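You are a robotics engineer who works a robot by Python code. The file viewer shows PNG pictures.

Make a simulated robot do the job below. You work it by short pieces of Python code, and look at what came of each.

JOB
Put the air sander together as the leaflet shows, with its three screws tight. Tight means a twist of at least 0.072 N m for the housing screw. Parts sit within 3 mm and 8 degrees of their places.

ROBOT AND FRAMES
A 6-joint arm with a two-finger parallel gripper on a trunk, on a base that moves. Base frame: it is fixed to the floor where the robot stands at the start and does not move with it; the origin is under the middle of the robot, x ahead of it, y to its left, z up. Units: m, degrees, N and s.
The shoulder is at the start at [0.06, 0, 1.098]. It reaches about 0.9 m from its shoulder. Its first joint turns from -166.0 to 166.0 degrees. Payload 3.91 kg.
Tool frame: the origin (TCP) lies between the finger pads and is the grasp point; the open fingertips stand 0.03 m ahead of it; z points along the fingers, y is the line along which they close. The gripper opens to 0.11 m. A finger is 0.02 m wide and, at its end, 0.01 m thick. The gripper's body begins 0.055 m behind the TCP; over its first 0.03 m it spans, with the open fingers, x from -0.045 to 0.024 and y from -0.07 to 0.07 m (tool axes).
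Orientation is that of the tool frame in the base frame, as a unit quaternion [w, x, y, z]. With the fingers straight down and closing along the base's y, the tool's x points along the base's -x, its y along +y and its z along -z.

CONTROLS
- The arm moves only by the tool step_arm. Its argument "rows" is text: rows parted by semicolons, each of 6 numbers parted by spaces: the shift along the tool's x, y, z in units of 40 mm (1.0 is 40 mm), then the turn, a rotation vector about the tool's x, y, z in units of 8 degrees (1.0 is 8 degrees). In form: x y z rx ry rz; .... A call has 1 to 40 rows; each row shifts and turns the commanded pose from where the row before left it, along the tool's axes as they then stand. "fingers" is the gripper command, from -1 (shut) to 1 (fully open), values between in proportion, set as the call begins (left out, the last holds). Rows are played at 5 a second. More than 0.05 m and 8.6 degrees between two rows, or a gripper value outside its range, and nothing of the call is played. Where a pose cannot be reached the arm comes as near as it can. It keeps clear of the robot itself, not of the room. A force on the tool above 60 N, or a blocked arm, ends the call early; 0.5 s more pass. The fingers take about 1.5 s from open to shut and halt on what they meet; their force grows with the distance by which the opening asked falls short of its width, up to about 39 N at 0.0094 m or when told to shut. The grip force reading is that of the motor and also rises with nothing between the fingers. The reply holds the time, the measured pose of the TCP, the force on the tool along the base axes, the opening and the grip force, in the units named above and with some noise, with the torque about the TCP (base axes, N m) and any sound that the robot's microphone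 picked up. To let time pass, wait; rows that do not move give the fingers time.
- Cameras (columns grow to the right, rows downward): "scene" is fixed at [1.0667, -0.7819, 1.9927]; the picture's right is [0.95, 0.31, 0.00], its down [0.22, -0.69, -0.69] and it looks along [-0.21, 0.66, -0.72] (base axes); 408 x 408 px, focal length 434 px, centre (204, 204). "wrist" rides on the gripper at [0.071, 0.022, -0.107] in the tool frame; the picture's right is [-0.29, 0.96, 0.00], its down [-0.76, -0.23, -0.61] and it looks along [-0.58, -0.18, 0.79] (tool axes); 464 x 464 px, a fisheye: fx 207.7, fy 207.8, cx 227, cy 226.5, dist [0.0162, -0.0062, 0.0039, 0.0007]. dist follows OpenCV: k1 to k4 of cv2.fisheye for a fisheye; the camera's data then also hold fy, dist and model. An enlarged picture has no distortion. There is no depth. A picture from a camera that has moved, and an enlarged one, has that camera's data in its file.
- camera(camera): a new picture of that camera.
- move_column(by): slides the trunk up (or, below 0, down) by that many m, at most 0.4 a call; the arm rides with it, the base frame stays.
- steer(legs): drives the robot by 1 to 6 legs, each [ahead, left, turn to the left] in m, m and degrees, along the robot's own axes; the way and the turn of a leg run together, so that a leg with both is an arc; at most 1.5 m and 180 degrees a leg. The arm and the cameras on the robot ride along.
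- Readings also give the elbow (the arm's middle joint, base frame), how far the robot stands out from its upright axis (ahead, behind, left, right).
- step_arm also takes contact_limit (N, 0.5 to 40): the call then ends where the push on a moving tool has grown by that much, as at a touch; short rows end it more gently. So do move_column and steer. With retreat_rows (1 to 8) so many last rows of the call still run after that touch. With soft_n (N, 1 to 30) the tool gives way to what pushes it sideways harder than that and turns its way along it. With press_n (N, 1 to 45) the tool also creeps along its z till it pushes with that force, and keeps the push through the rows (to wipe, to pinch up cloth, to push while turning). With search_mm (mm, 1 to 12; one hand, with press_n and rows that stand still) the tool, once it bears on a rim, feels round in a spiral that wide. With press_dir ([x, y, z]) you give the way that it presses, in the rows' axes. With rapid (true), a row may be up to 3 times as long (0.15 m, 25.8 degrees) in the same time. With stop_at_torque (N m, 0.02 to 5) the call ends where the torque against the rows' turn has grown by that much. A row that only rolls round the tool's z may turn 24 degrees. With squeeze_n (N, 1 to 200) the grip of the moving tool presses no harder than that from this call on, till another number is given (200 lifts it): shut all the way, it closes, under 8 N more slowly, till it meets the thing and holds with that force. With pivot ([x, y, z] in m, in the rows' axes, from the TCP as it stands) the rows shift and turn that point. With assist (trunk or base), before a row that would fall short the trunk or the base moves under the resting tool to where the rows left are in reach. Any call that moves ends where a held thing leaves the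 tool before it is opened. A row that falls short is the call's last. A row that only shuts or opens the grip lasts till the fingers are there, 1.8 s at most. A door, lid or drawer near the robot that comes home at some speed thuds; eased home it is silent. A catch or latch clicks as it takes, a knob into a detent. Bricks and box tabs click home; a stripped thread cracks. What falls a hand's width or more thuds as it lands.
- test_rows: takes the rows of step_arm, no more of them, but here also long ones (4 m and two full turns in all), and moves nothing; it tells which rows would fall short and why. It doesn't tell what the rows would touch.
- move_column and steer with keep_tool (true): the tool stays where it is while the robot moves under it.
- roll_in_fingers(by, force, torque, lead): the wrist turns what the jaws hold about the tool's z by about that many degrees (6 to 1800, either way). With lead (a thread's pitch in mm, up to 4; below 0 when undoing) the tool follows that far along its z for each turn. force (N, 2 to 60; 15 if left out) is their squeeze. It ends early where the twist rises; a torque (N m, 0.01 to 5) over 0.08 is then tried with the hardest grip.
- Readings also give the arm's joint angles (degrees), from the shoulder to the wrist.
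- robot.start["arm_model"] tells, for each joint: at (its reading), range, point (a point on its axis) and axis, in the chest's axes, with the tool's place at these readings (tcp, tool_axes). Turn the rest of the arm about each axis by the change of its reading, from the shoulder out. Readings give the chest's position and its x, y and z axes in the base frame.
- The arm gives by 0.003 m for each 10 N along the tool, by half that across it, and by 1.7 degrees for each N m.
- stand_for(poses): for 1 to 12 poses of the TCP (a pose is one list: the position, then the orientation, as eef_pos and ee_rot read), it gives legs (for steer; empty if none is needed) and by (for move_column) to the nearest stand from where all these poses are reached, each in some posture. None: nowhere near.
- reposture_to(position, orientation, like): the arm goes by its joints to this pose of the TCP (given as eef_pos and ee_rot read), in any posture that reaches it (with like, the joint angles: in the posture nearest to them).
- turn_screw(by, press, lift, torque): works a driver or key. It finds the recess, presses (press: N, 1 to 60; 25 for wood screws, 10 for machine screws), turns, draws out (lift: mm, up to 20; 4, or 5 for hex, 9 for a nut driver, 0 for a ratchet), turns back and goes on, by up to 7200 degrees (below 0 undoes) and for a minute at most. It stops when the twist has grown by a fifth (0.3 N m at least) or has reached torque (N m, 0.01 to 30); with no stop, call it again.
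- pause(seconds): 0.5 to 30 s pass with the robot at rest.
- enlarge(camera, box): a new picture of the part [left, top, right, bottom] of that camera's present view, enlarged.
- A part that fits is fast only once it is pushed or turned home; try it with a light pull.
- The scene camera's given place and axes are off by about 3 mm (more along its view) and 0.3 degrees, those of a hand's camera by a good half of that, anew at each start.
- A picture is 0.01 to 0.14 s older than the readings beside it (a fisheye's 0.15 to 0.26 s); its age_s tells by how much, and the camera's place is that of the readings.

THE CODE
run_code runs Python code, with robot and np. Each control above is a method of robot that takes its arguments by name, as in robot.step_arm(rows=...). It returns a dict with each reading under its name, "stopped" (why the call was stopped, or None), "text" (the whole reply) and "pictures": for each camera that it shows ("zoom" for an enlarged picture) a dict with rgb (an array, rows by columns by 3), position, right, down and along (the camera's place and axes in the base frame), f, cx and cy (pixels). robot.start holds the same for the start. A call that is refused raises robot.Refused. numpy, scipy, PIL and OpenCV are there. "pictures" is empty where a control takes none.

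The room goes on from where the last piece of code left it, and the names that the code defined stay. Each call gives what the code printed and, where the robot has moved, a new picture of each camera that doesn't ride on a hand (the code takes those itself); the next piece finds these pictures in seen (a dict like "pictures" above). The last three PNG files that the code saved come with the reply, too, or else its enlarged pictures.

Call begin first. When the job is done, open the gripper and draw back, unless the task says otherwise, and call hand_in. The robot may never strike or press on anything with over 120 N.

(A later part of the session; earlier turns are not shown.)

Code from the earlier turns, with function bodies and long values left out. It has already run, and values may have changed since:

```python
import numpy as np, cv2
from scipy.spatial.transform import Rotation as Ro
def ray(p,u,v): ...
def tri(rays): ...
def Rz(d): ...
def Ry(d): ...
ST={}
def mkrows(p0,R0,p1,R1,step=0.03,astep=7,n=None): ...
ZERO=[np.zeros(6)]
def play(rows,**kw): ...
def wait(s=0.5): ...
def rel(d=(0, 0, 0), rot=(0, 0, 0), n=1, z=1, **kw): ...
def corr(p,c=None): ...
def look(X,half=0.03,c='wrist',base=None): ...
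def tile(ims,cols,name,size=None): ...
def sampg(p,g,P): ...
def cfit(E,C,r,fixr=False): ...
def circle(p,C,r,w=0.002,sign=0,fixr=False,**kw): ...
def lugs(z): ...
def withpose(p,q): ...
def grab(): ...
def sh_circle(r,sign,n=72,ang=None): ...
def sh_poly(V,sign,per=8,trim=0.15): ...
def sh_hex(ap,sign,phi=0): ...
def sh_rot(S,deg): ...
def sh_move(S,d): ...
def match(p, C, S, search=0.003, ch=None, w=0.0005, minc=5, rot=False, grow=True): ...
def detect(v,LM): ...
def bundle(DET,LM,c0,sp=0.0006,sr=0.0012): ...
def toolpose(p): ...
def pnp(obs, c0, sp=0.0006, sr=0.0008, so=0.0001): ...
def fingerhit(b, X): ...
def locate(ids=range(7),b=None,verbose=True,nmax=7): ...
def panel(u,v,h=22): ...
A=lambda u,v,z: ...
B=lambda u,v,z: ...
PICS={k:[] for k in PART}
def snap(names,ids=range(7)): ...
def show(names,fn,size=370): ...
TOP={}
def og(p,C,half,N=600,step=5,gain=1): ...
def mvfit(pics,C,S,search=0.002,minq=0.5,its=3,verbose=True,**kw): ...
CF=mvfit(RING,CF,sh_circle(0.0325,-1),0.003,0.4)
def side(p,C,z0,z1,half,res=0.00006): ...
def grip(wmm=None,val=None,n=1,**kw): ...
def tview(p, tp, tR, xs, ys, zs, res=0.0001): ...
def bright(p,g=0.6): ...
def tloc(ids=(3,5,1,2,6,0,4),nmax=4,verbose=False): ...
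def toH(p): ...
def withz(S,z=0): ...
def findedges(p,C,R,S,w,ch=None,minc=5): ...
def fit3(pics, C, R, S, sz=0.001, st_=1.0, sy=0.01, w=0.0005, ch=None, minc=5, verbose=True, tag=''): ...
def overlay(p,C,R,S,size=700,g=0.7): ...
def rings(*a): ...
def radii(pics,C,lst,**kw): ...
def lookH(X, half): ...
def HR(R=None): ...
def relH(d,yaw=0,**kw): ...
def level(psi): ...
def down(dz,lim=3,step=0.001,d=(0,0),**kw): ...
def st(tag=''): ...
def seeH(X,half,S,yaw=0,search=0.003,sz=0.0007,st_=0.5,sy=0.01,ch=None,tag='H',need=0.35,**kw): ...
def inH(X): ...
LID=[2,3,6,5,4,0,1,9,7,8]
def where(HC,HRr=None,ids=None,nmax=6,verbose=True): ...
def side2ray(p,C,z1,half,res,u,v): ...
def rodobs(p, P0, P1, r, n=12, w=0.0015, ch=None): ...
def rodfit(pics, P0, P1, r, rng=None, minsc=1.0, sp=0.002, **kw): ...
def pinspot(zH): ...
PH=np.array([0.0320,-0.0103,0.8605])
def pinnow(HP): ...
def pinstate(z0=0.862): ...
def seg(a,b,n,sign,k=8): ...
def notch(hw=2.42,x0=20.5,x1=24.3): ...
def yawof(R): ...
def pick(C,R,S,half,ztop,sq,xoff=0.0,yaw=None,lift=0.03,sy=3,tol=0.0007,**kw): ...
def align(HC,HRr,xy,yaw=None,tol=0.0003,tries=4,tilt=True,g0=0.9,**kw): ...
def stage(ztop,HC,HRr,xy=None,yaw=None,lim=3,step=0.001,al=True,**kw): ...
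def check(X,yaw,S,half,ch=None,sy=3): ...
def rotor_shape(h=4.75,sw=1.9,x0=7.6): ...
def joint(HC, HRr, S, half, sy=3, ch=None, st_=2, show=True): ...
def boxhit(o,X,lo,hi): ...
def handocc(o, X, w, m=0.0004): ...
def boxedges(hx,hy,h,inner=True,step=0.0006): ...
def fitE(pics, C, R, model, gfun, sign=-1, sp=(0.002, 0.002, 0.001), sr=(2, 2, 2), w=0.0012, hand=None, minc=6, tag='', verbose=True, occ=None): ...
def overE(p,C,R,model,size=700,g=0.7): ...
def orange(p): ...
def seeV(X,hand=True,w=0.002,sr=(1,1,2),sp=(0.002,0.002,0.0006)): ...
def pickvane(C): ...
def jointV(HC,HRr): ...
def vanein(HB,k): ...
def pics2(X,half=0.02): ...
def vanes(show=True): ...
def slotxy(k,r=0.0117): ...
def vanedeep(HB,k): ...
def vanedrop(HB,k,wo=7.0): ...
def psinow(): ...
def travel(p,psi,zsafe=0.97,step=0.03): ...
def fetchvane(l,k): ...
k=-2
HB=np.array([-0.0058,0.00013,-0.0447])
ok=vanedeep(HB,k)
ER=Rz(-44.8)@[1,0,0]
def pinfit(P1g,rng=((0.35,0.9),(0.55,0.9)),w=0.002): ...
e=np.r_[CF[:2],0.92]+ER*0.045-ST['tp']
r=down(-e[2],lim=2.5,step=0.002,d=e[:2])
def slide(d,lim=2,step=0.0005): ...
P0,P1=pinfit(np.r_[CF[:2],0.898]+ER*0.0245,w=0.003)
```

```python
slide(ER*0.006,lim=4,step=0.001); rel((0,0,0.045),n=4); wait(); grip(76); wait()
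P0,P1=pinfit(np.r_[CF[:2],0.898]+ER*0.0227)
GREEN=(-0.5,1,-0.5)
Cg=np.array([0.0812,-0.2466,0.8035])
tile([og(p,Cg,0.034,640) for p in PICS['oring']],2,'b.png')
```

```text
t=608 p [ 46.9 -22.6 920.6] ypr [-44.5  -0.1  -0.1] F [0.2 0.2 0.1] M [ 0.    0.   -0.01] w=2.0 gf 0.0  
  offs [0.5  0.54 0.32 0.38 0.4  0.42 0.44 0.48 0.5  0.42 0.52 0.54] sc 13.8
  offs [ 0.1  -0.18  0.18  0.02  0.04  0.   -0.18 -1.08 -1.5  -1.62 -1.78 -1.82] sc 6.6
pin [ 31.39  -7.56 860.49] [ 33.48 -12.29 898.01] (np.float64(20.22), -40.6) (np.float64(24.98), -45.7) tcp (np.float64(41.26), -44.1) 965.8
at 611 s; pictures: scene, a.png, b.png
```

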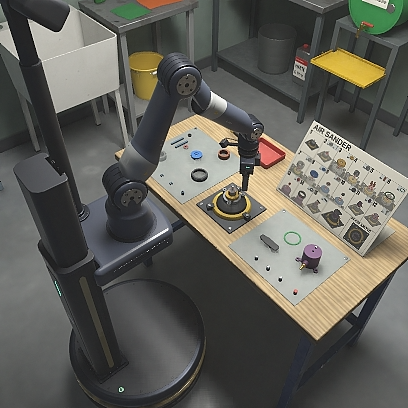

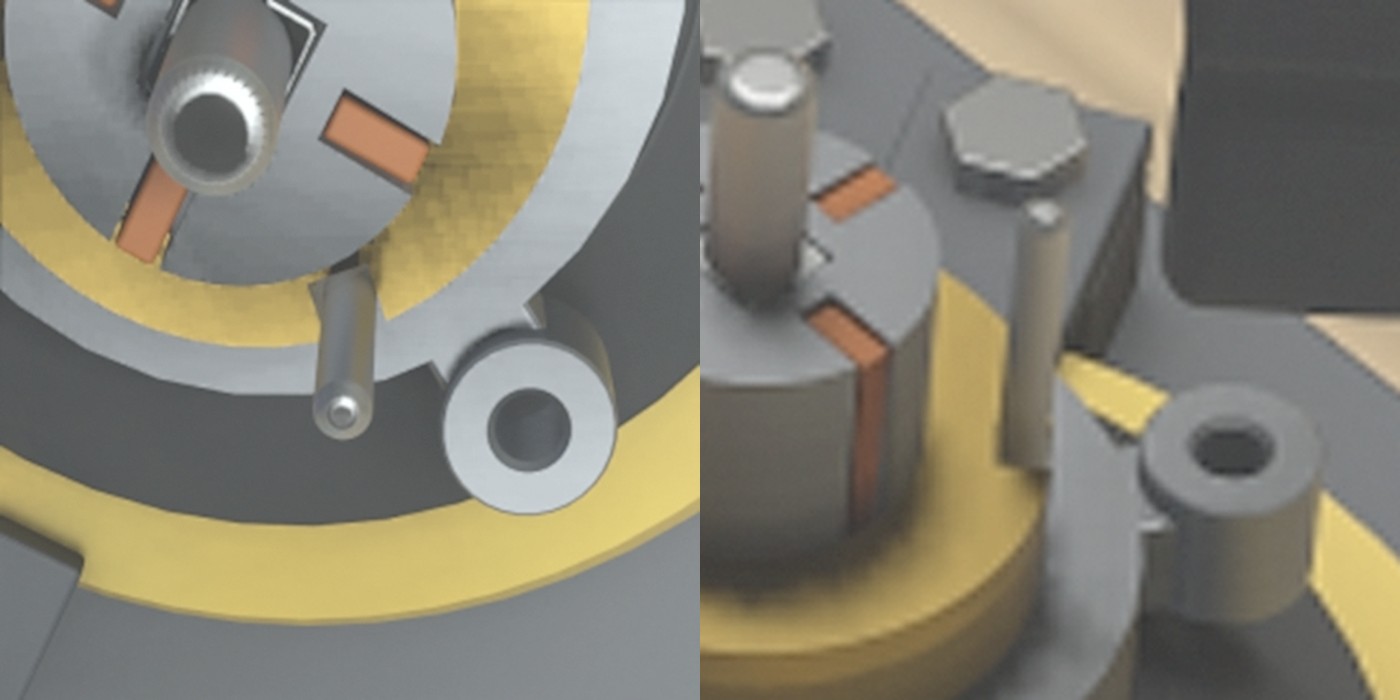

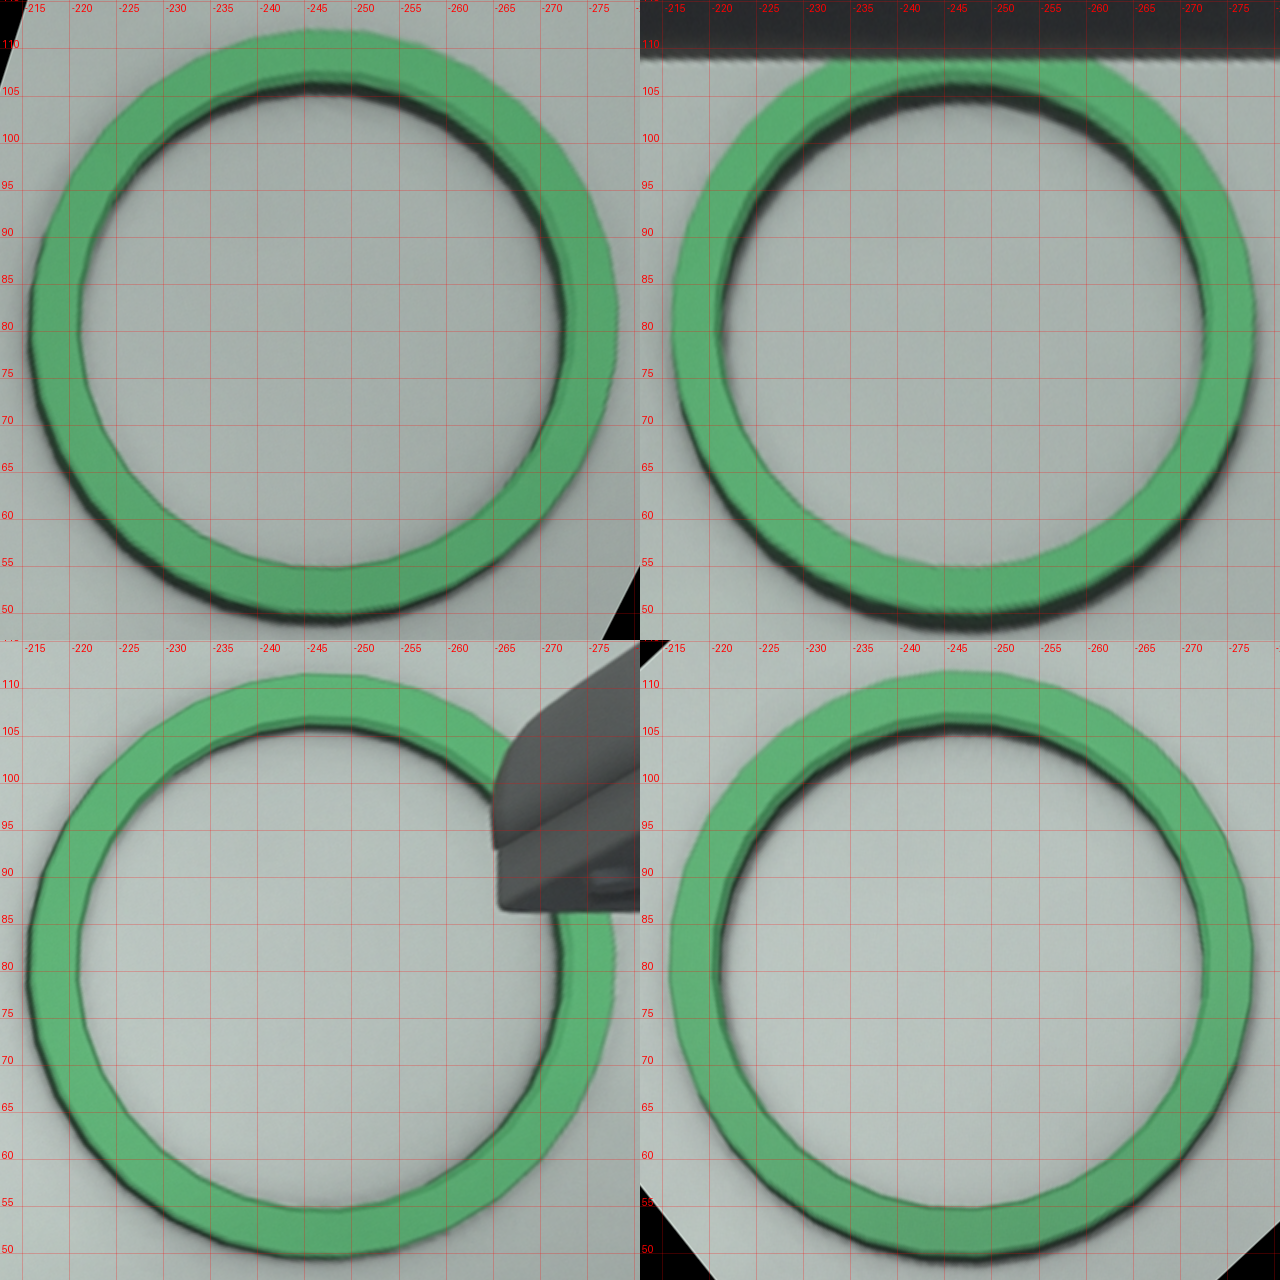

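```python
SOR=np.r_[sh_circle(0.0309,-1,96),sh_circle(0.0260,1,ang=np.arange(95,266,3))]
for p in PICS['oring'][:1]+PICS['oring'][3:]:
    print([circle(p,Cg,r,0.001,s,ch=GREEN,ang=a)[1] for r,s,a in [(0.031,-1,None),(0.026,1,None)]])
C=mvfit(PICS['oring'],Cg,sh_circle(0.031,-1,96),0.002,0.3,ch=GREEN); TOP['oring']=C
travel([*C[:2],0.85],-30,zsafe=0.965); wait(); st()
C,R=seeH(inH(TOP['oring']),0.04,SOR,ch=GREEN,sz=0.0005,st_=0.2)
overlay(ST['h'],C,R,SOR,900).save('a.png')
```

```text
[np.float64(0.031109642716460287), np.float64(0.025765032149978762)]
[np.float64(0.031052187001533848), np.float64(0.025713947802727066)]
[  80.57 -246.81  804.01] n 4 err [0.14 0.11 0.14 0.09] grow -0.03 turn 0.0
 t=617 p [  80.2 -246.1  849.3] ypr [-29.9  -0.1  -0.2] F [ 0.  -0.   0.1] M [ 0.06  0.03 -0.02] w=75.4 gf 0.0  
H C [  0.39  -0.13 -45.41] yaw,pitch,roll [ 0.   -0.09  0.01] sd [0.03 0.02 0.08 0.08 0.08 0.01] inl 153/153 bias 0.16
at 617 s; pictures: scene, a.png
```

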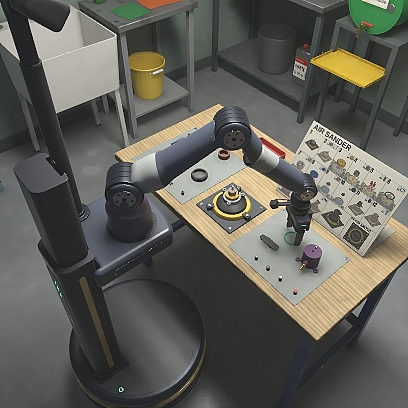

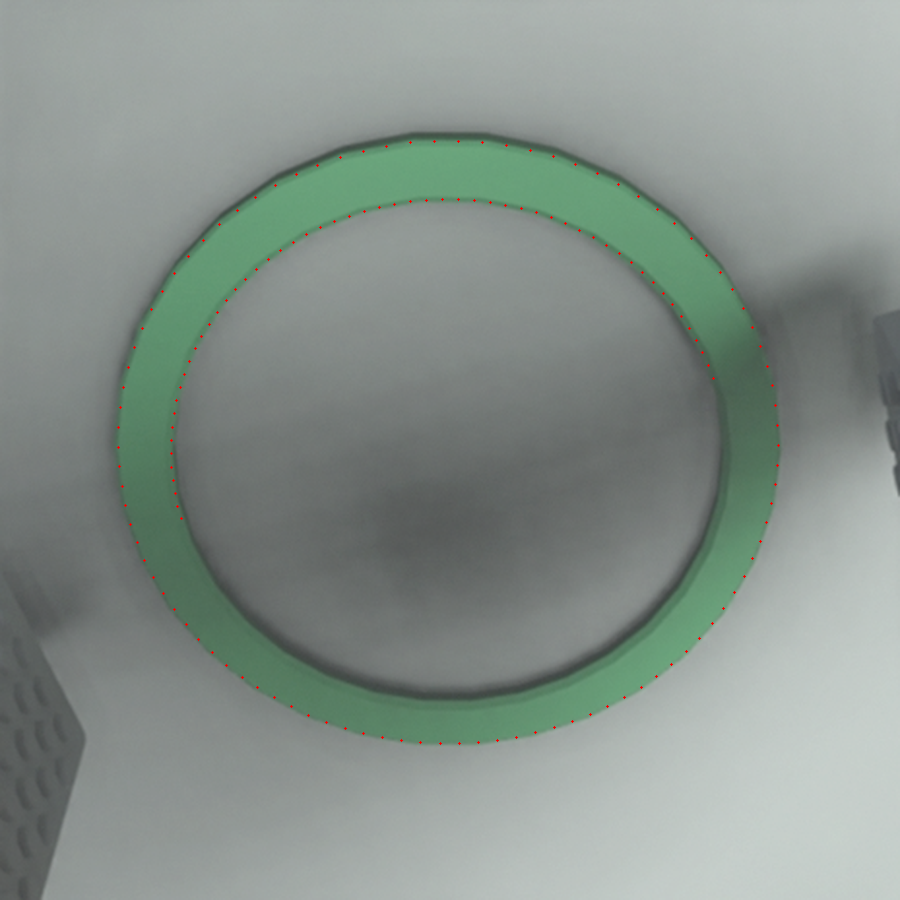

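```python
SOR=np.r_[sh_circle(0.03105,-1,96),sh_circle(0.02585,1,ang=np.arange(95,266,3))]
relH([C[0],C[1]-0.00015,C[2]+0.0325],n=3); wait(); st()
r=down(0.006,lim=2,step=0.0005); print(r['stopped']); wait(); st()
C,R=seeH([0,0,-0.029],0.04,SOR,ch=GREEN,sz=0.001,st_=0.3)
rel((0,0,0.0006)); wait(); st()
C,R=seeH(C,0.04,SOR,ch=GREEN,sz=0.001,st_=0.3)
grip(val=-1,squeeze_n=10); wait(); st()
C,R=seeH(C,0.04,SOR,ch=GREEN,sz=0.001,st_=2)
down(-0.01,lim=6,step=0.001); wait(); st()
HC,HRr=seeH(C,0.04,SOR,ch=GREEN,sz=0.001,st_=3)
s=look(ST['p']+[0,0,-0.03],0.05,'scene'); tile([overlay(ST['h'],HC,HRr,SOR,800),s['rgb']],2,'a.png',800)
```

```text
t=618 p [  80.4 -246.8  836.9] ypr [-29.9  -0.1  -0.2] F [ 0.2  0.1 -0.1] M [-0.01 -0.02  0.  ] w=75.4 gf 0.1  
stopped in row 11: the force on the tool changed by as much as was asked; the commanded pose now lies on the row's line, as far along as the tool got
 t=622 p [  82.5 -246.4  834. ] ypr [-29.9  -0.   -0.2] F [-0.1 -0.1  0. ] M [ 0.01 -0.04  0.01] w=75.4 gf 0.1  
H C [ -0.72  -0.93 -29.65] yaw,pitch,roll [ 0.   -0.16  0.04] sd [0.03 0.02 0.08 0.08 0.08 0.01] inl 149/153 bias 0.02
 t=623 p [  81.1 -247.   832.7] ypr [-29.9  -0.   -0.2] F [ 0.4  0.5 -0. ] M [ 0.02 -0.03  0.02] w=75.4 gf 0.1  
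H C [ -0.36  -0.2  -29.88] yaw,pitch,roll [-0.   -0.22 -0.02] sd [0.03 0.02 0.08 0.08 0.08 0.01] inl 146/153 bias 0.02
 t=625 p [  81.3 -246.7  833. ] ypr [-29.8   0.2  -0.2] F [0.5 0.3 0.4] M [-0.03  0.03  0.02] w=61.0 gf 8.8  
H C [ -0.23   0.17 -30.08] yaw,pitch,roll [ 0.   -0.55  0.1 ] sd [0.04 0.02 0.09 0.09 0.1  0.01] inl 135/153 bias 0.02
 t=628 p [  80.2 -247.5  843.2] ypr [-29.8   0.2  -0.2] F [ 0.3 -0.   0.1] M [-0.03 -0.03  0.01] w=61.0 gf 9.6  
H C [ -0.23   0.16 -30.06] yaw,pitch,roll [ 0.   -0.5   0.14] sd [0.04 0.02 0.09 0.09 0.09 0.01] inl 133/153 bias 0.04
at 628 s; pictures: scene, a.png
```

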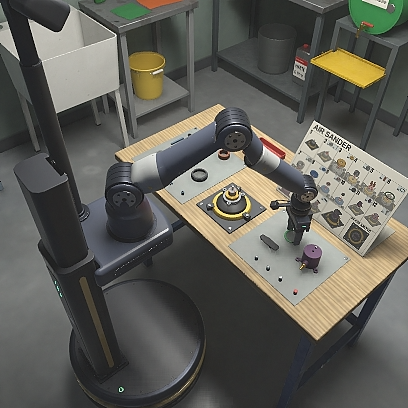

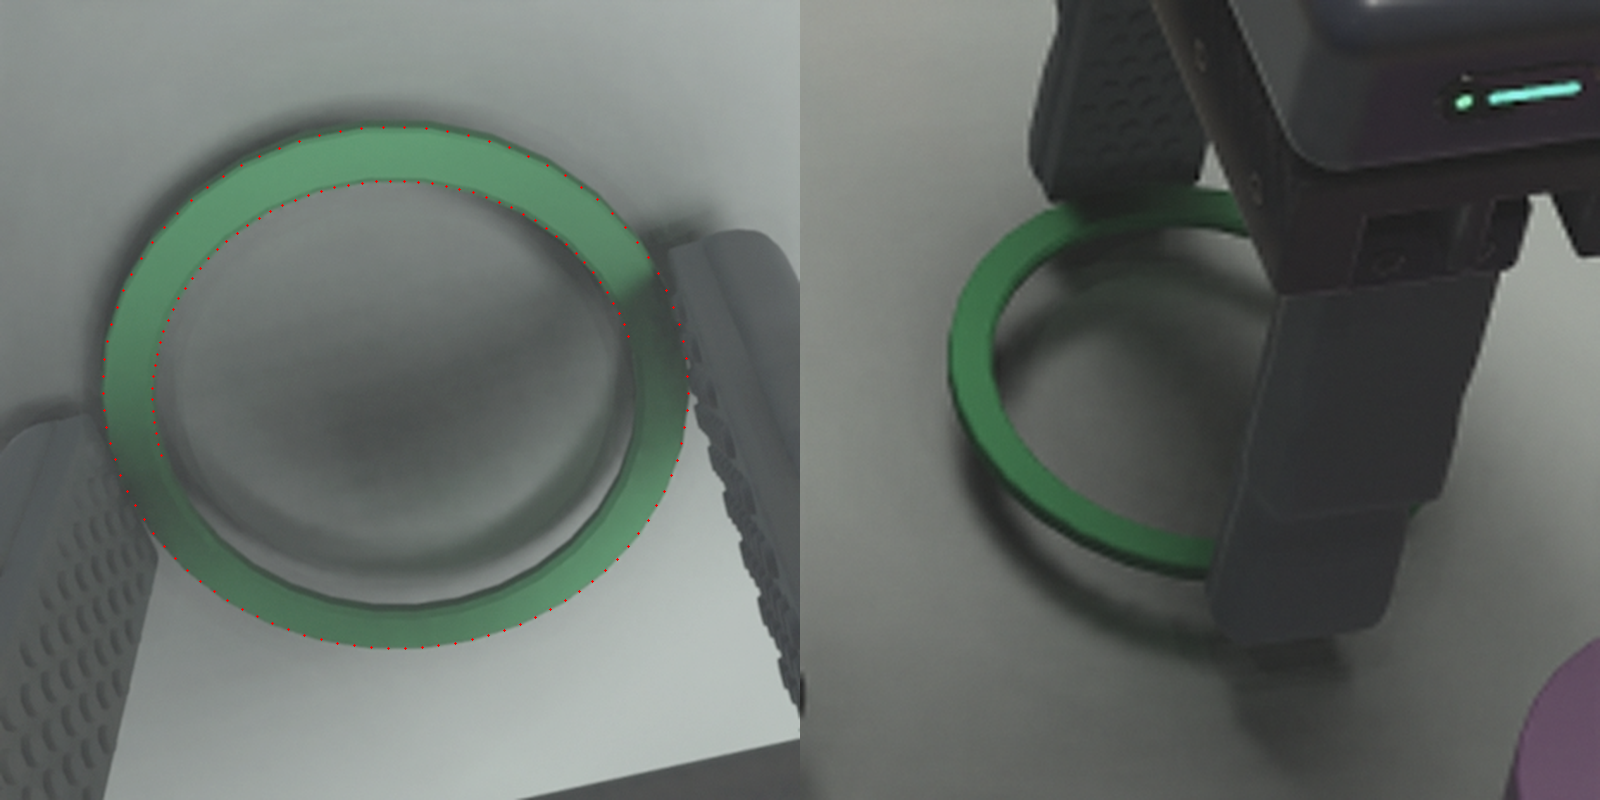

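```python
travel(np.r_[CF[:2],0.95]-Rz(-30)@[HC[0],HC[1],0],-30,zsafe=0.96,step=0.015); wait(); st()
HC,HRr=seeH(HC,0.04,SOR,ch=GREEN,sz=0.001,st_=3)
HC,HRr=joint(HC,HRr,SOR,0.04,ch=GREEN,sy=0.01)
```

```text
t=636 p [ 17.    4.2 950.1] ypr [-30.3   0.1  -0.1] F [-0.   0.1  0. ] M [-0.02 -0.01  0.01] w=61.0 gf 9.4  
H C [ -0.2    0.16 -30.05] yaw,pitch,roll [ 0.   -0.48  0.19] sd [0.04 0.02 0.1  0.1  0.1  0.01] inl 106/153 bias 0.00
locate [2, 3, 6, 4, 0, 9] res mrad [0.05 0.08 0.09 0.04 0.02 0.08] tcp [ 18.     5.15 949.43] ypr [-30.28   0.13  -0.09]
joint C [ 17.54   5.58 919.74] yaw,pitch,roll [-30.29  -1.04  -0.11] sd [0.02 0.02 0.03 0.07 0.06 0.01] inl 94/306 bias -0.07
in hand [ -0.58   0.22 -29.69] [ 0.   -1.03  0.57]
at 636 s; pictures: scene, a.png
```

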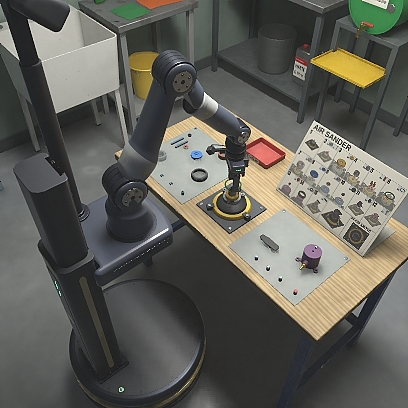

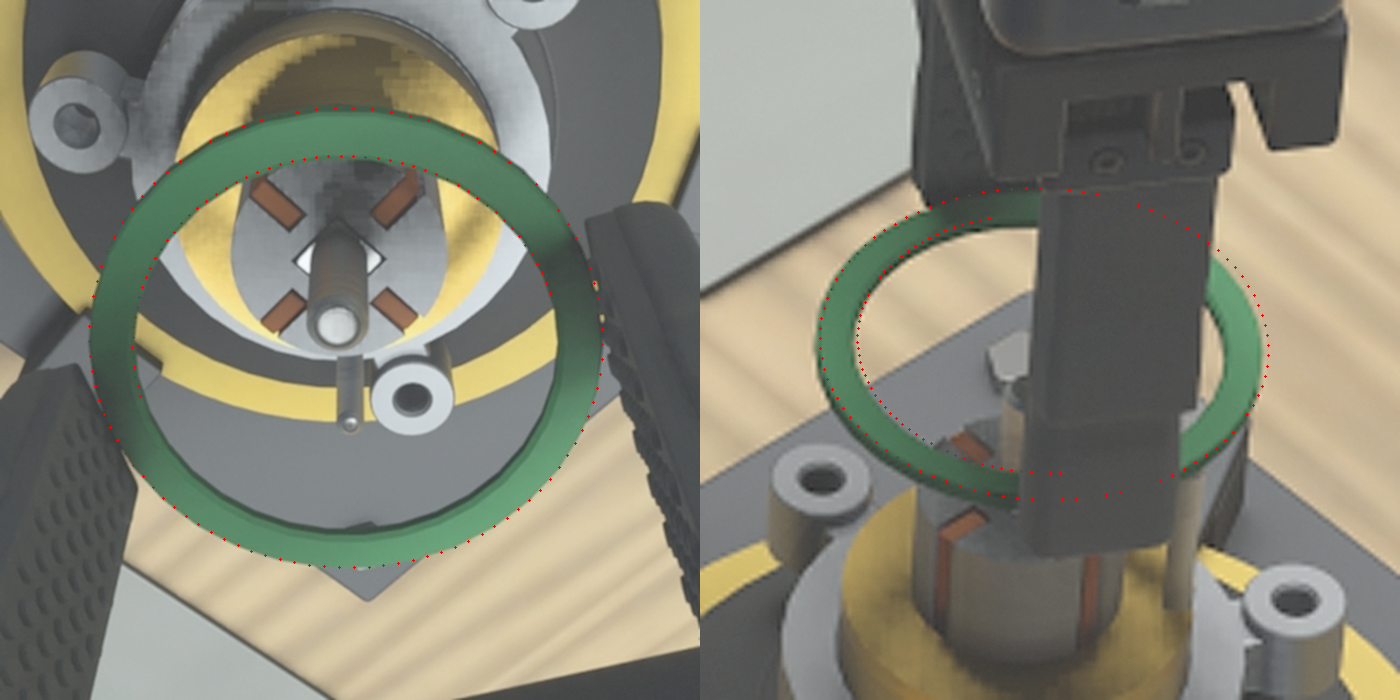

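```python
HC=np.array([-0.00022,0.00016,-0.03003]); HRr=Ry(-0.4)
GC=np.array([0.01595,0.00537])
ok=stage(0.903,HC,HRr,xy=CF[:2]+ER[:2]*0.0012,tol=0.0005,tries=3,lim=2,step=0.0015)
if ok: ok=stage(0.877,HC,HRr,xy=CF[:2]+ER[:2]*0.001,al=False,lim=2,step=0.001)
if ok: ok=stage(0.8645,HC,HRr,xy=GC,tol=0.0003,tries=4,g0=0.8,lim=2,step=0.0006)
C,R=seeH(HC,0.04,SOR,ch=GREEN,sz=0.001,st_=3,need=0.2); X,Rw=where(C,R)
s=look(X,0.05,'scene'); tile([overlay(ST['h'],C,R,SOR),bright(s,0.7)['rgb']],2,'a.png',700)
```

```text
part [ 17.82   5.35 919.4 ] ypr [-30.28  -0.21  -0.29] err [-0.94 -0.61]
  part [ 16.49   4.55 919.81] ypr [-30.27  -0.23  -0.32] err [0.39 0.19]
 t=641 p [ 17.5   4.7 932.4] ypr [-30.3   0.1  -0.1] F [ 0.1 -0.1 -0.2] M [-0.03 -0.05 -0.01] w=61.0 gf 9.9  
  now [ 16.1    4.51 902.41] [-30.27  -0.2   -0.31]
 t=647 p [ 15.7   3.8 907.7] ypr [-30.3   0.1  -0.1] F [ 0.2 -0.   0.2] M [-0.02  0.03 -0.03] w=61.0 gf 9.7  
  now [ 16.02   4.44 876.83] [-30.27  -0.19  -0.28]
  part [ 16.02   4.44 876.83] ypr [-30.27  -0.19  -0.28] err [-0.07  0.93]
  part [ 16.5    5.62 876.86] ypr [-30.27  -0.22  -0.31] err [-0.55 -0.25]
  part [ 16.4    5.39 876.56] ypr [-30.27  -0.1    0.4 ] err [-0.45 -0.02]
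  part [ 16.22   5.18 876.73] ypr [-30.27   0.27   0.  ] err [-0.27  0.19]
 t=656 p [ 16.1   4.7 893.8] ypr [-30.4   0.6  -0. ] F [ 0.2 -0.1  0.2] M [0.04 0.01 0.  ] w=60.8 gf 8.3  
  now [ 16.01   5.43 863.76] [-30.27   0.25  -0.02]
H C [ -0.76   0.22 -28.91] yaw,pitch,roll [ 0.   -2.04  0.01] sd [0.05 0.02 0.12 0.11 0.16 0.01] inl 95/153 bias -0.13
locate [2, 3, 6, 4, 0, 7] res mrad [0.04 0.06 0.11 0.07 0.1  0.11] tcp [ 16.43   5.08 893.79] ypr [-30.27   0.6    0.18]
at 656 s; pictures: scene, a.png
```

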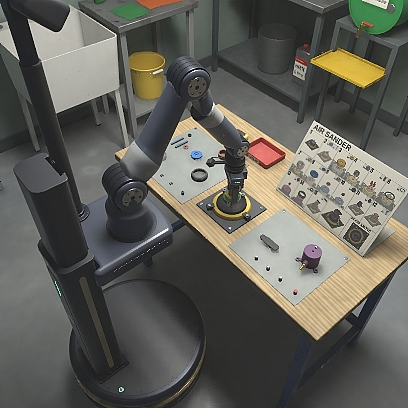

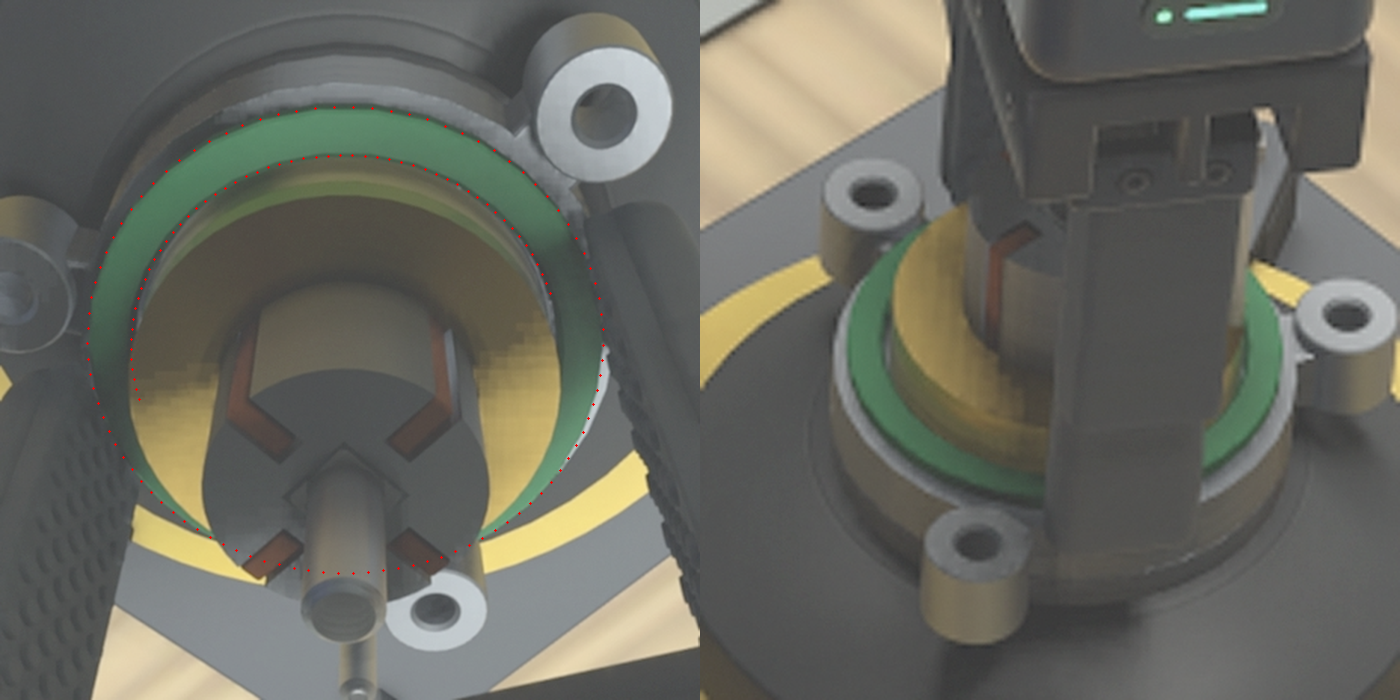

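```python
r=down(0.0025,lim=2,step=0.0005); print(r['stopped']); wait(); st()
grip(70); wait(); st()
r=down(-0.012,lim=4,step=0.002); rel((0,0,0.065),n=6); wait(); st()
tloc(LID,6,True); z=corr(look(CF+[0,0,0.01],0.042,base=ST['b']),ST['c']); s=look(CF+[0,0,0.012],0.05,'scene')
C,R=fit3([z],np.r_[CF[:2],0.863],np.eye(3),SOR,sz=0.001,st_=2,ch=GREEN,w=0.001,tag='ring')
tile([overlay(z,C,R,SOR),bright(s,0.7)['rgb']],2,'a.png',800)
```

```text
stopped in row 5: the force on the tool changed by as much as was asked; the commanded pose now lies on the row's line, as far along as the tool got
 t=658 p [ 16.7   4.5 893.2] ypr [-30.4   0.6  -0. ] F [-0.6 -0.1 -0.1] M [-0.03 -0.01  0.01] w=61.2 gf 10.1  
 t=660 p [ 16.1   5.2 892.6] ypr [-30.4   0.7   0.1] F [-0.1  0.1  0.1] M [ 0.01 -0.   -0.01] w=69.9 gf 0.0  
 t=663 p [ 16.8   4.5 969.6] ypr [-30.4   0.6  -0. ] F [-0.2 -0.2  0.4] M [-0.01 -0.02 -0.01] w=69.9 gf 0.1  
locate [2, 3, 6, 5, 0, 1] res mrad [0.05 0.04 0.02 0.04 0.02 0.06] tcp [ 15.93   4.7  969.44] ypr [-30.27   0.66   0.18]
ring C [ 15.31   5.63 862.69] yaw,pitch,roll [-0.   -0.44 -0.17] sd [0.04 0.04 0.18 0.17 0.17 0.01] inl 119/153 bias -0.06
at 663 s; pictures: scene, a.png
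```

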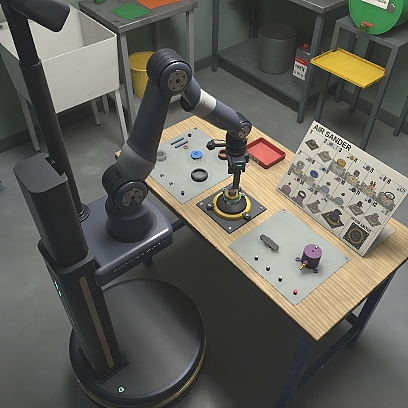

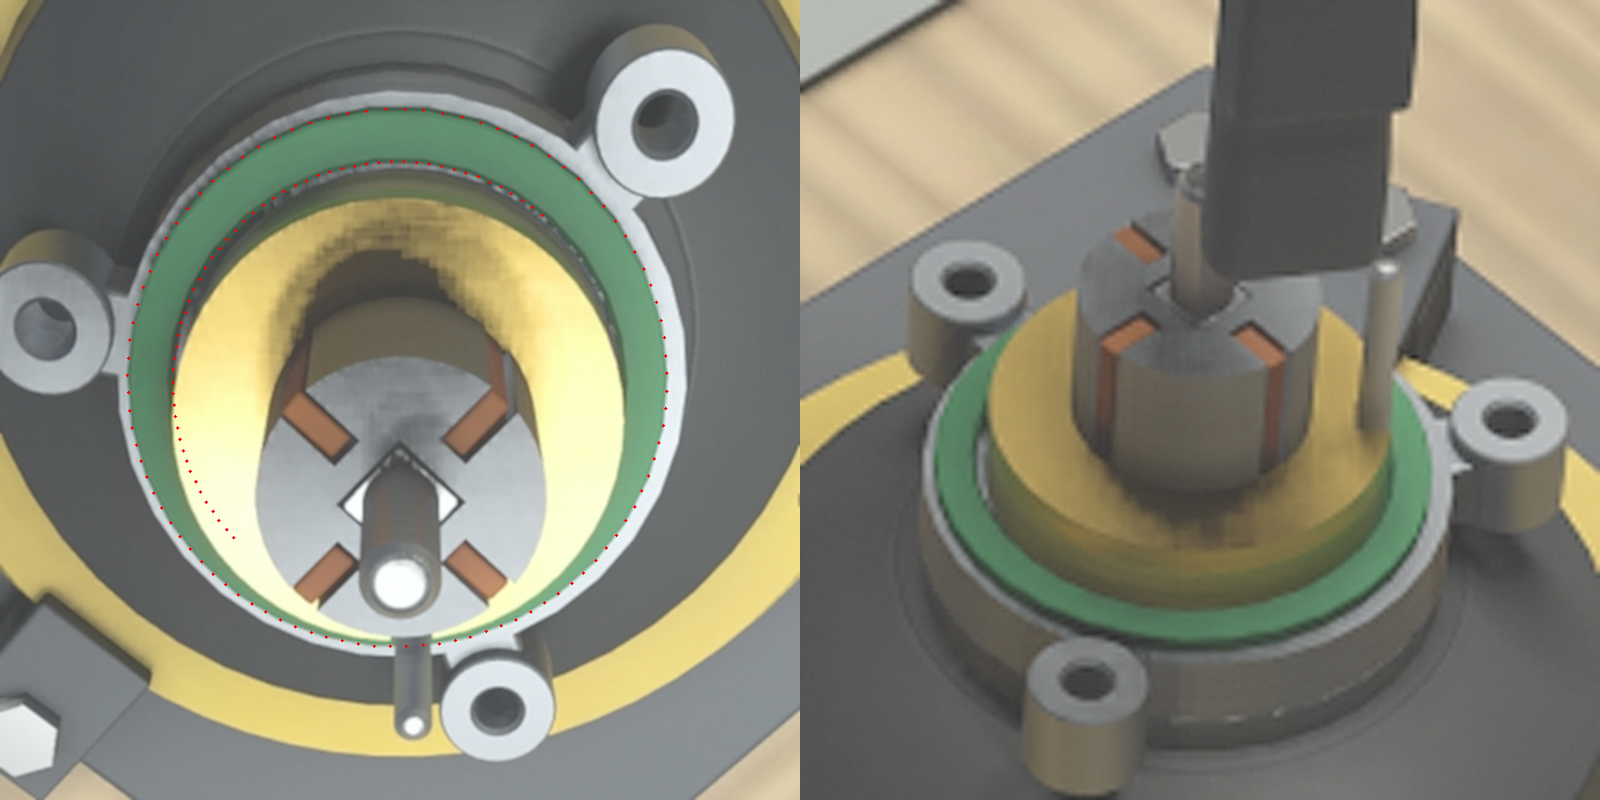

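```python
Xt,e=tri([ray(z,413*464/800,724*464/800),ray(s,(1386-800)*408/800,265*408/800)]); print('pin top',Xt*1000,e,np.hypot(*(Xt-CF)[:2]),np.degrees(np.arctan2(*(Xt-CF)[[1,0]])))
SCYL=np.r_[sh_circle(0.025,0,ang=np.arange(9,352,3)),sh_move(sh_circle(0.0182,0,90),[-0.0025,0]),notch()]
C=mvfit(PICS['cyl'],[-0.0222,0.4095,0.8215],sh_rot(SCYL,-32),0.003,0.3,rot=True); TOP['cyl']=C
grip(66)
travel([*C[:2],0.875],-32,zsafe=0.97); wait(); st()
C,R=seeH(inH(TOP['cyl']),0.036,SCYL,sy=3)
print(circle(ST['h'],C,0.025,0.0006),circle(ST['h'],C+R@[-0.0025,0,0],0.0182,0.0008))
overlay(ST['h'],C,R,SCYL,900).save('a.png')
```

```text
pin top [ 32.1297  -9.7343 898.4383] [8.845840644474819e-05, 8.845840644467662e-05] 0.022222032921060317 -43.572279997726326
[-21.66 409.37 821.52] n 4 err [0.13 0.11 0.76 0.72] grow 0.0 turn 0.09
 t=670 p [-21.  409.2 876.7] ypr [-31.8   0.1   0.1] F [ 0.  -0.4  0.2] M [-0.02  0.03  0.01] w=65.3 gf 0.0  
H C [ -0.26  -0.72 -54.27] yaw,pitch,roll [-0.19 -0.09 -0.04] sd [0.03 0.02 0.08 0.1  0.1  0.06] inl 209/235 bias 0.00
(array([-0.0002, -0.0007, -0.0543]), np.float64(0.025042143078179622), 0.01582769398504602, 84) (array([-0.0028, -0.0007, -0.0543]), np.float64(0.018112277725535357), 0.021744581436959967, 90)
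at 670 s; pictures: scene, a.png
```

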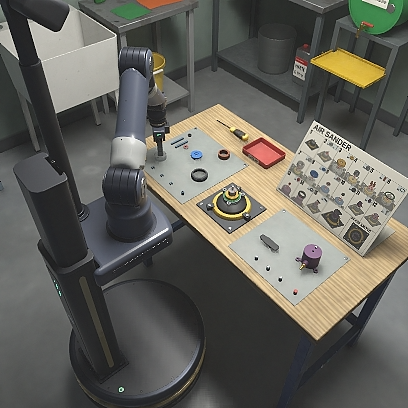

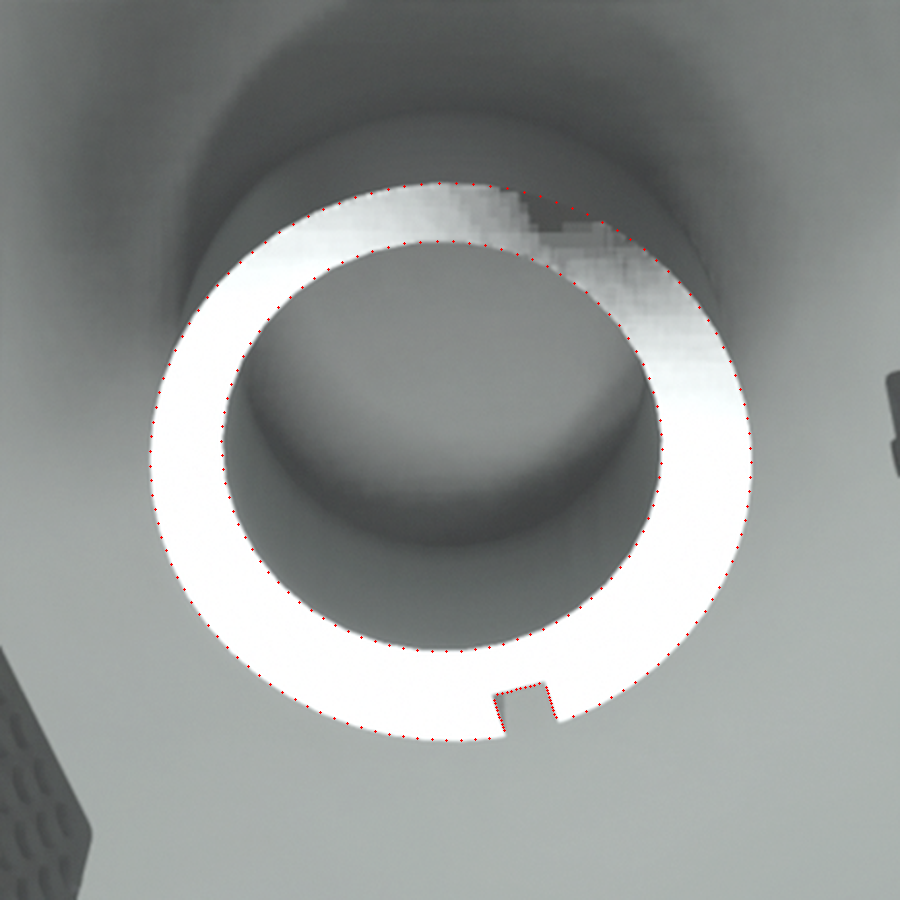

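```python
SCYL=np.r_[sh_circle(0.02503,0,ang=np.arange(9,352,3)),sh_move(sh_circle(0.01813,0,90),[-0.00257,0]),notch()]
HC,HRr=pick(C,R,SCYL,0.036,-0.019,22,yaw=0)
PINYAW=-43.8
travel(np.r_[CF[:2],0.957]-Rz(PINYAW)@[HC[0],HC[1],0],PINYAW,zsafe=0.975); wait(); st()
HC,HRr=seeH(HC,0.036,SCYL,st_=2,sy=3)
HC,HRr=joint(HC,HRr,SCYL,0.036)
```

```text
t=672 p [-20.3 408.  841.4] ypr [-31.8   0.1   0.1] F [ 0.1  0.  -0.1] M [ 0.03 -0.01 -0.01] w=65.3 gf 0.1  
H C [ -0.21  -0.06 -19.09] yaw,pitch,roll [-0.26 -0.07 -0.11] sd [0.03 0.01 0.06 0.07 0.07 0.06] inl 211/235 bias 0.00
 t=674 p [-20.2 408.7 841.4] ypr [-31.8   0.1  -0.1] F [0.4 0.  2.1] M [-0.1   0.04  0.03] w=49.4 gf 19.2  
 t=677 p [-21.1 408.8 870. ] ypr [-31.8   0.   -0. ] F [ 0.  -0.2 -1.5] M [ 0.01 -0.02 -0.04] w=49.4 gf 19.3  
H C [  0.08   0.15 -18.98] yaw,pitch,roll [-0.17 -0.    0.1 ] sd [0.04 0.02 0.07 0.07 0.08 0.06] inl 202/235 bias 0.00
 t=684 p [ 17.6   5.6 957.4] ypr [-44.   -0.   -0.4] F [-0.  -0.2 -1.3] M [0.01 0.02 0.02] w=49.4 gf 19.3  
H C [  0.08   0.13 -18.94] yaw,pitch,roll [ 0.13 -0.01  0.15] sd [0.04 0.01 0.06 0.08 0.08 0.07] inl 190/235 bias -0.00
locate [2, 3, 6, 4, 0, 9] res mrad [0.08 0.1  0.06 0.03 0.03 0.05] tcp [ 16.8    5.52 956.92] ypr [-43.93   0.01  -0.42]
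joint C [ 16.96   5.38 937.92] yaw,pitch,roll [-43.77  -0.16  -0.34] sd [0.01 0.01 0.01 0.04 0.04 0.06] inl 320/470 bias -0.00
in hand [  0.11   0.12 -19.  ] [ 0.16 -0.06  0.17]
at 683 s; pictures: scene, a.png
```

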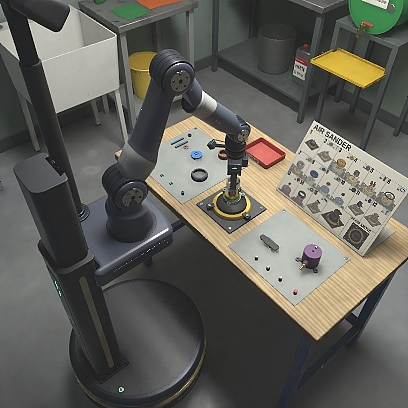

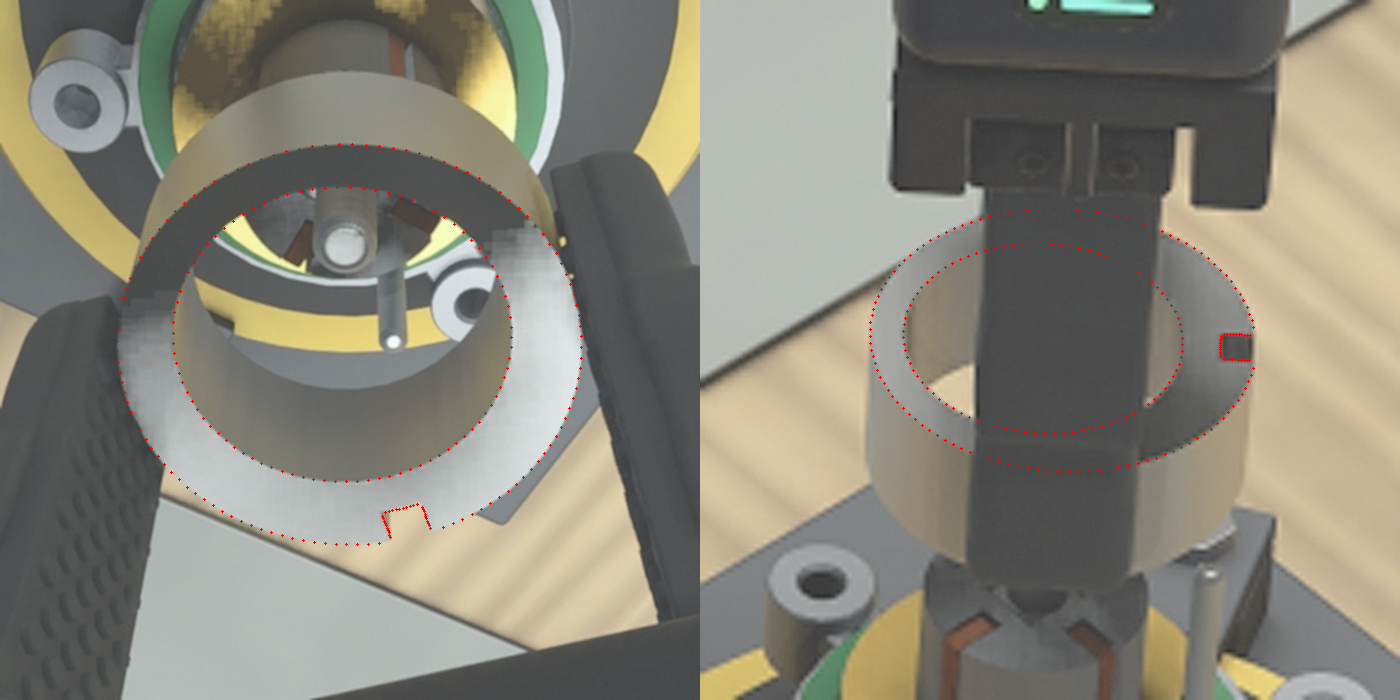

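```python
def stage(ztop,HC,HRr,xy=None,yaw=None,lim=3,step=0.001,al=True,**kw):
    X,Rw=align(HC,HRr,CF if xy is None else xy,yaw,**kw) if al else where(HC,HRr,verbose=False)
    r=down(X[2]-ztop,lim=lim,step=step); s=r['stopped']; wait(); st((s or '')[:18])
    X,Rw=where(HC,HRr,verbose=False); print('  now',np.round(X*1000,2),np.round(Ro.from_matrix(Rw).as_euler('zyx',degrees=True),2))
    return X[2]-ztop<0.0012
ok=stage(0.9205,HC,HRr,xy=CF[:2]-ER[:2]*0.0006,yaw=PINYAW,tries=3,tol=0.0005,step=0.0015)
if ok: ok=stage(0.914,HC,HRr,xy=CF[:2]-ER[:2]*0.0006,yaw=PINYAW,tries=4,tol=0.0003,g0=0.6,lim=2.5,step=0.0005)
if ok: ok=stage(0.905,HC,HRr,xy=CF[:2]-ER[:2]*0.0003,yaw=PINYAW,tries=3,tol=0.0003,g0=0.6,lim=2.5,step=0.0005)
C,R=seeH(HC,0.036,SCYL,st_=2,sy=3); X,Rw=where(C,R)
s=look(X,0.05,'scene'); tile([overlay(ST['h'],C,R,SCYL),bright(s,0.7)['rgb']],2,'a.png',700)
```

```text
part [ 16.96   5.38 937.92] ypr [-43.77  -0.16  -0.34] err [-1.36  0.62]
  part [ 16.34   5.45 937.76] ypr [-43.77  -0.04   0.35] err [-0.74  0.56]
  part [ 16.05   6.04 937.98] ypr [-43.78  -0.06  -0.35] err [-0.45 -0.03]
 t=690 p [ 16.2   6.2 938.5] ypr [-44.    0.2  -0.5] F [-0.1 -0.5 -1.3] M [-0.03 -0.02 -0.03] w=49.4 gf 19.5  
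  now [ 15.23   5.58 919.48] [-43.77  -0.05  -0.33]
  part [ 15.23   5.58 919.48] ypr [-43.77  -0.05  -0.33] err [0.37 0.43]
  part [ 15.16   5.75 919.25] ypr [-43.77  -0.06  -0.33] err [0.45 0.25]
  part [ 15.88   5.5  919.55] ypr [-43.77  -0.05  -0.33] err [-0.27  0.51]
  part [ 16.15   5.85 919.05] ypr [-43.77  -0.04  -0.34] err [-0.55  0.16]
 t=697 p [ 17.7   6.6 932.6] ypr [-44.    0.2  -0.5] F [ 0.   0.3 -1.4] M [0.02 0.01 0.01] w=49.4 gf 19.3  
  now [ 16.57   6.41 913.2 ] [-43.77  -0.04  -0.34]
  part [ 16.57   6.41 913.2 ] ypr [-43.77  -0.04  -0.35] err [-0.75 -0.62]
  part [ 15.7    5.8  913.45] ypr [-43.77  -0.04  -0.34] err [ 0.12 -0.  ]
 t=703 p [ 15.4   6.  924.9] ypr [-44.    0.2  -0.5] F [ 0.   0.1 -1. ] M [-0.02  0.02  0.02] w=49.4 gf 18.9  
  now [ 15.45   5.71 905.08] [-43.77  -0.05  -0.33]
H C [  0.08   0.14 -18.96] yaw,pitch,roll [-0.09  0.03  0.19] sd [0.03 0.01 0.06 0.08 0.08 0.06] inl 199/235 bias -0.00
locate [2, 3, 6, 4, 0, 1] res mrad [0.02 0.06 0.09 0.02 0.08 0.05] tcp [ 15.32   5.84 924.07] ypr [-43.93   0.11  -0.41]
at 703 s; pictures: scene, a.png
```

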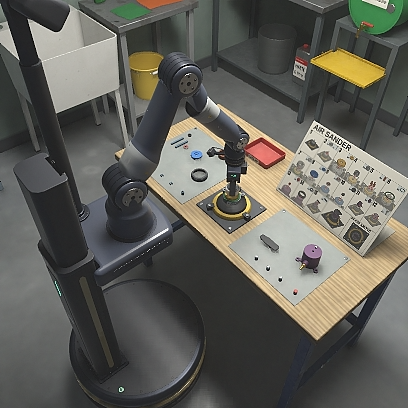

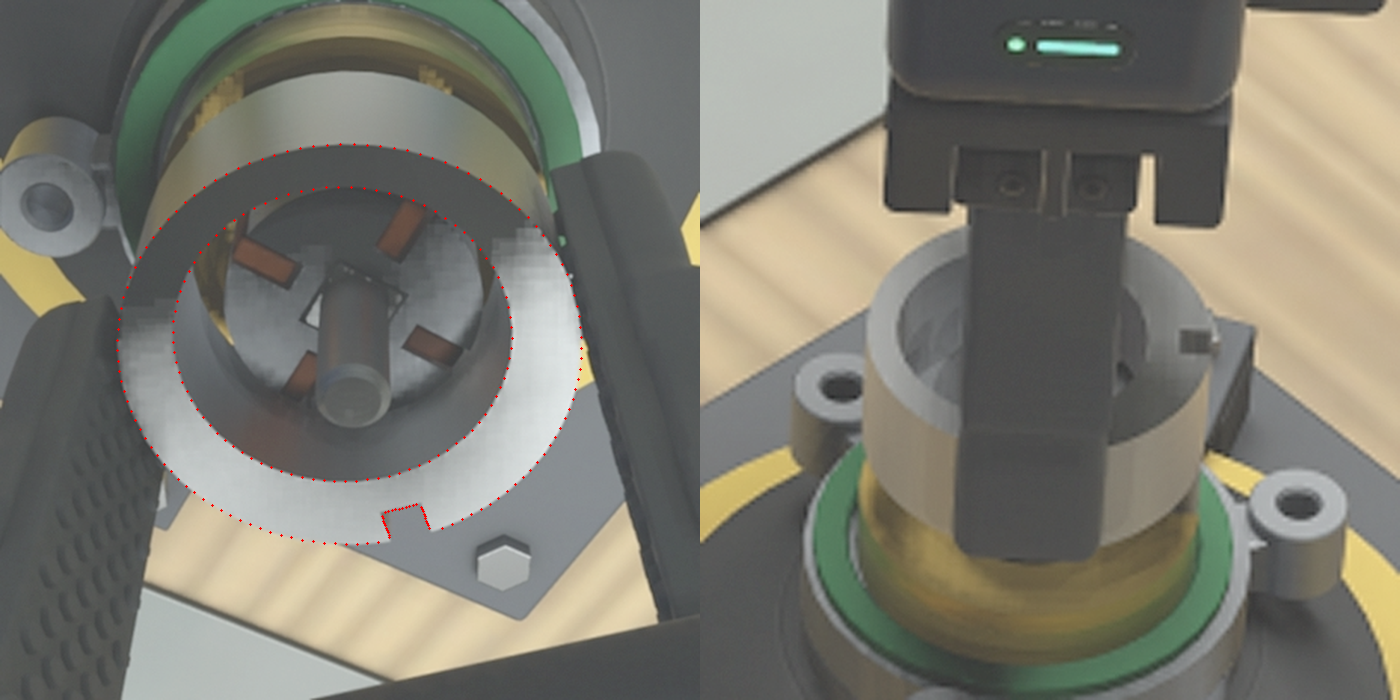

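```python
ok=stage(0.8937,HC,HRr,al=False,lim=3,step=0.0007)
if ok:
    X,Rw=align(HC,HRr,CF,-44.3,tries=4,tol=0.0003,g0=0.6,tilt=False)
    r=down(0.0035,lim=5,step=0.0005); print(r['stopped']); wait(); st()
    X,Rw=where(HC,HRr); print(X*1000)
    rel((0,0,0.0005)); grip(59); wait(); st()
    rel((0,0,0.055),n=6); wait(); st()
    C,R=check(np.r_[CF[:2],0.8926],PINYAW,SCYL,0.036)
```

```text
t=707 p [ 16.7   5.3 913.3] ypr [-44.    0.2  -0.5] F [ 0.1 -0.  -1.4] M [ 0.02  0.01 -0.01] w=49.4 gf 18.9  
  now [ 15.34   5.94 893.63] [-43.77  -0.04  -0.35]
  part [ 15.34   5.94 893.63] ypr [-43.77  -0.04  -0.35] err [ 0.69 -0.36]
  part [ 16.05   5.31 892.77] ypr [-44.27   0.03  -0.34] err [-0.02  0.27]
stopped in row 5: the force on the tool changed by as much as was asked; the commanded pose now lies on the row's line, as far along as the tool got
 t=711 p [ 15.4   5.  912.2] ypr [-44.6   0.2  -0.5] F [-0.2  0.  -1.1] M [-0.02 -0.01  0.02] w=49.5 gf 19.3  
locate [2, 3, 6, 4, 0, 9] res mrad [0.   0.06 0.11 0.02 0.05 0.03] tcp [ 16.05   5.58 911.74] ypr [-44.43   0.19  -0.41]
[ 16.1531   5.4524 892.7471]
 t=712 p [ 15.4   6.3 912.3] ypr [-44.6   0.2  -0.5] F [-0.2  0.1 -0.2] M [-0.   -0.01 -0.02] w=58.6 gf 0.1  
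 t=714 p [ 16.    4.9 969.2] ypr [-44.6   0.2  -0.5] F [0.1 0.3 0.1] M [ 0.04 -0.02  0.02] w=58.6 gf 0.0  
locate [2, 3, 6, 5, 4, 0] res mrad [0.09 0.04 0.05 0.06 0.03 0.03] tcp [ 16.09   5.44 968.47] ypr [-44.44   0.22  -0.44]
seated C [ 15.82   5.44 892.62] yaw,pitch,roll [-44.64   0.05   0.11] sd [0.01 0.01 0.01 0.05 0.05 0.05] inl 378/470 bias -0.00
at 714 s; pictures: scene, a.png
```

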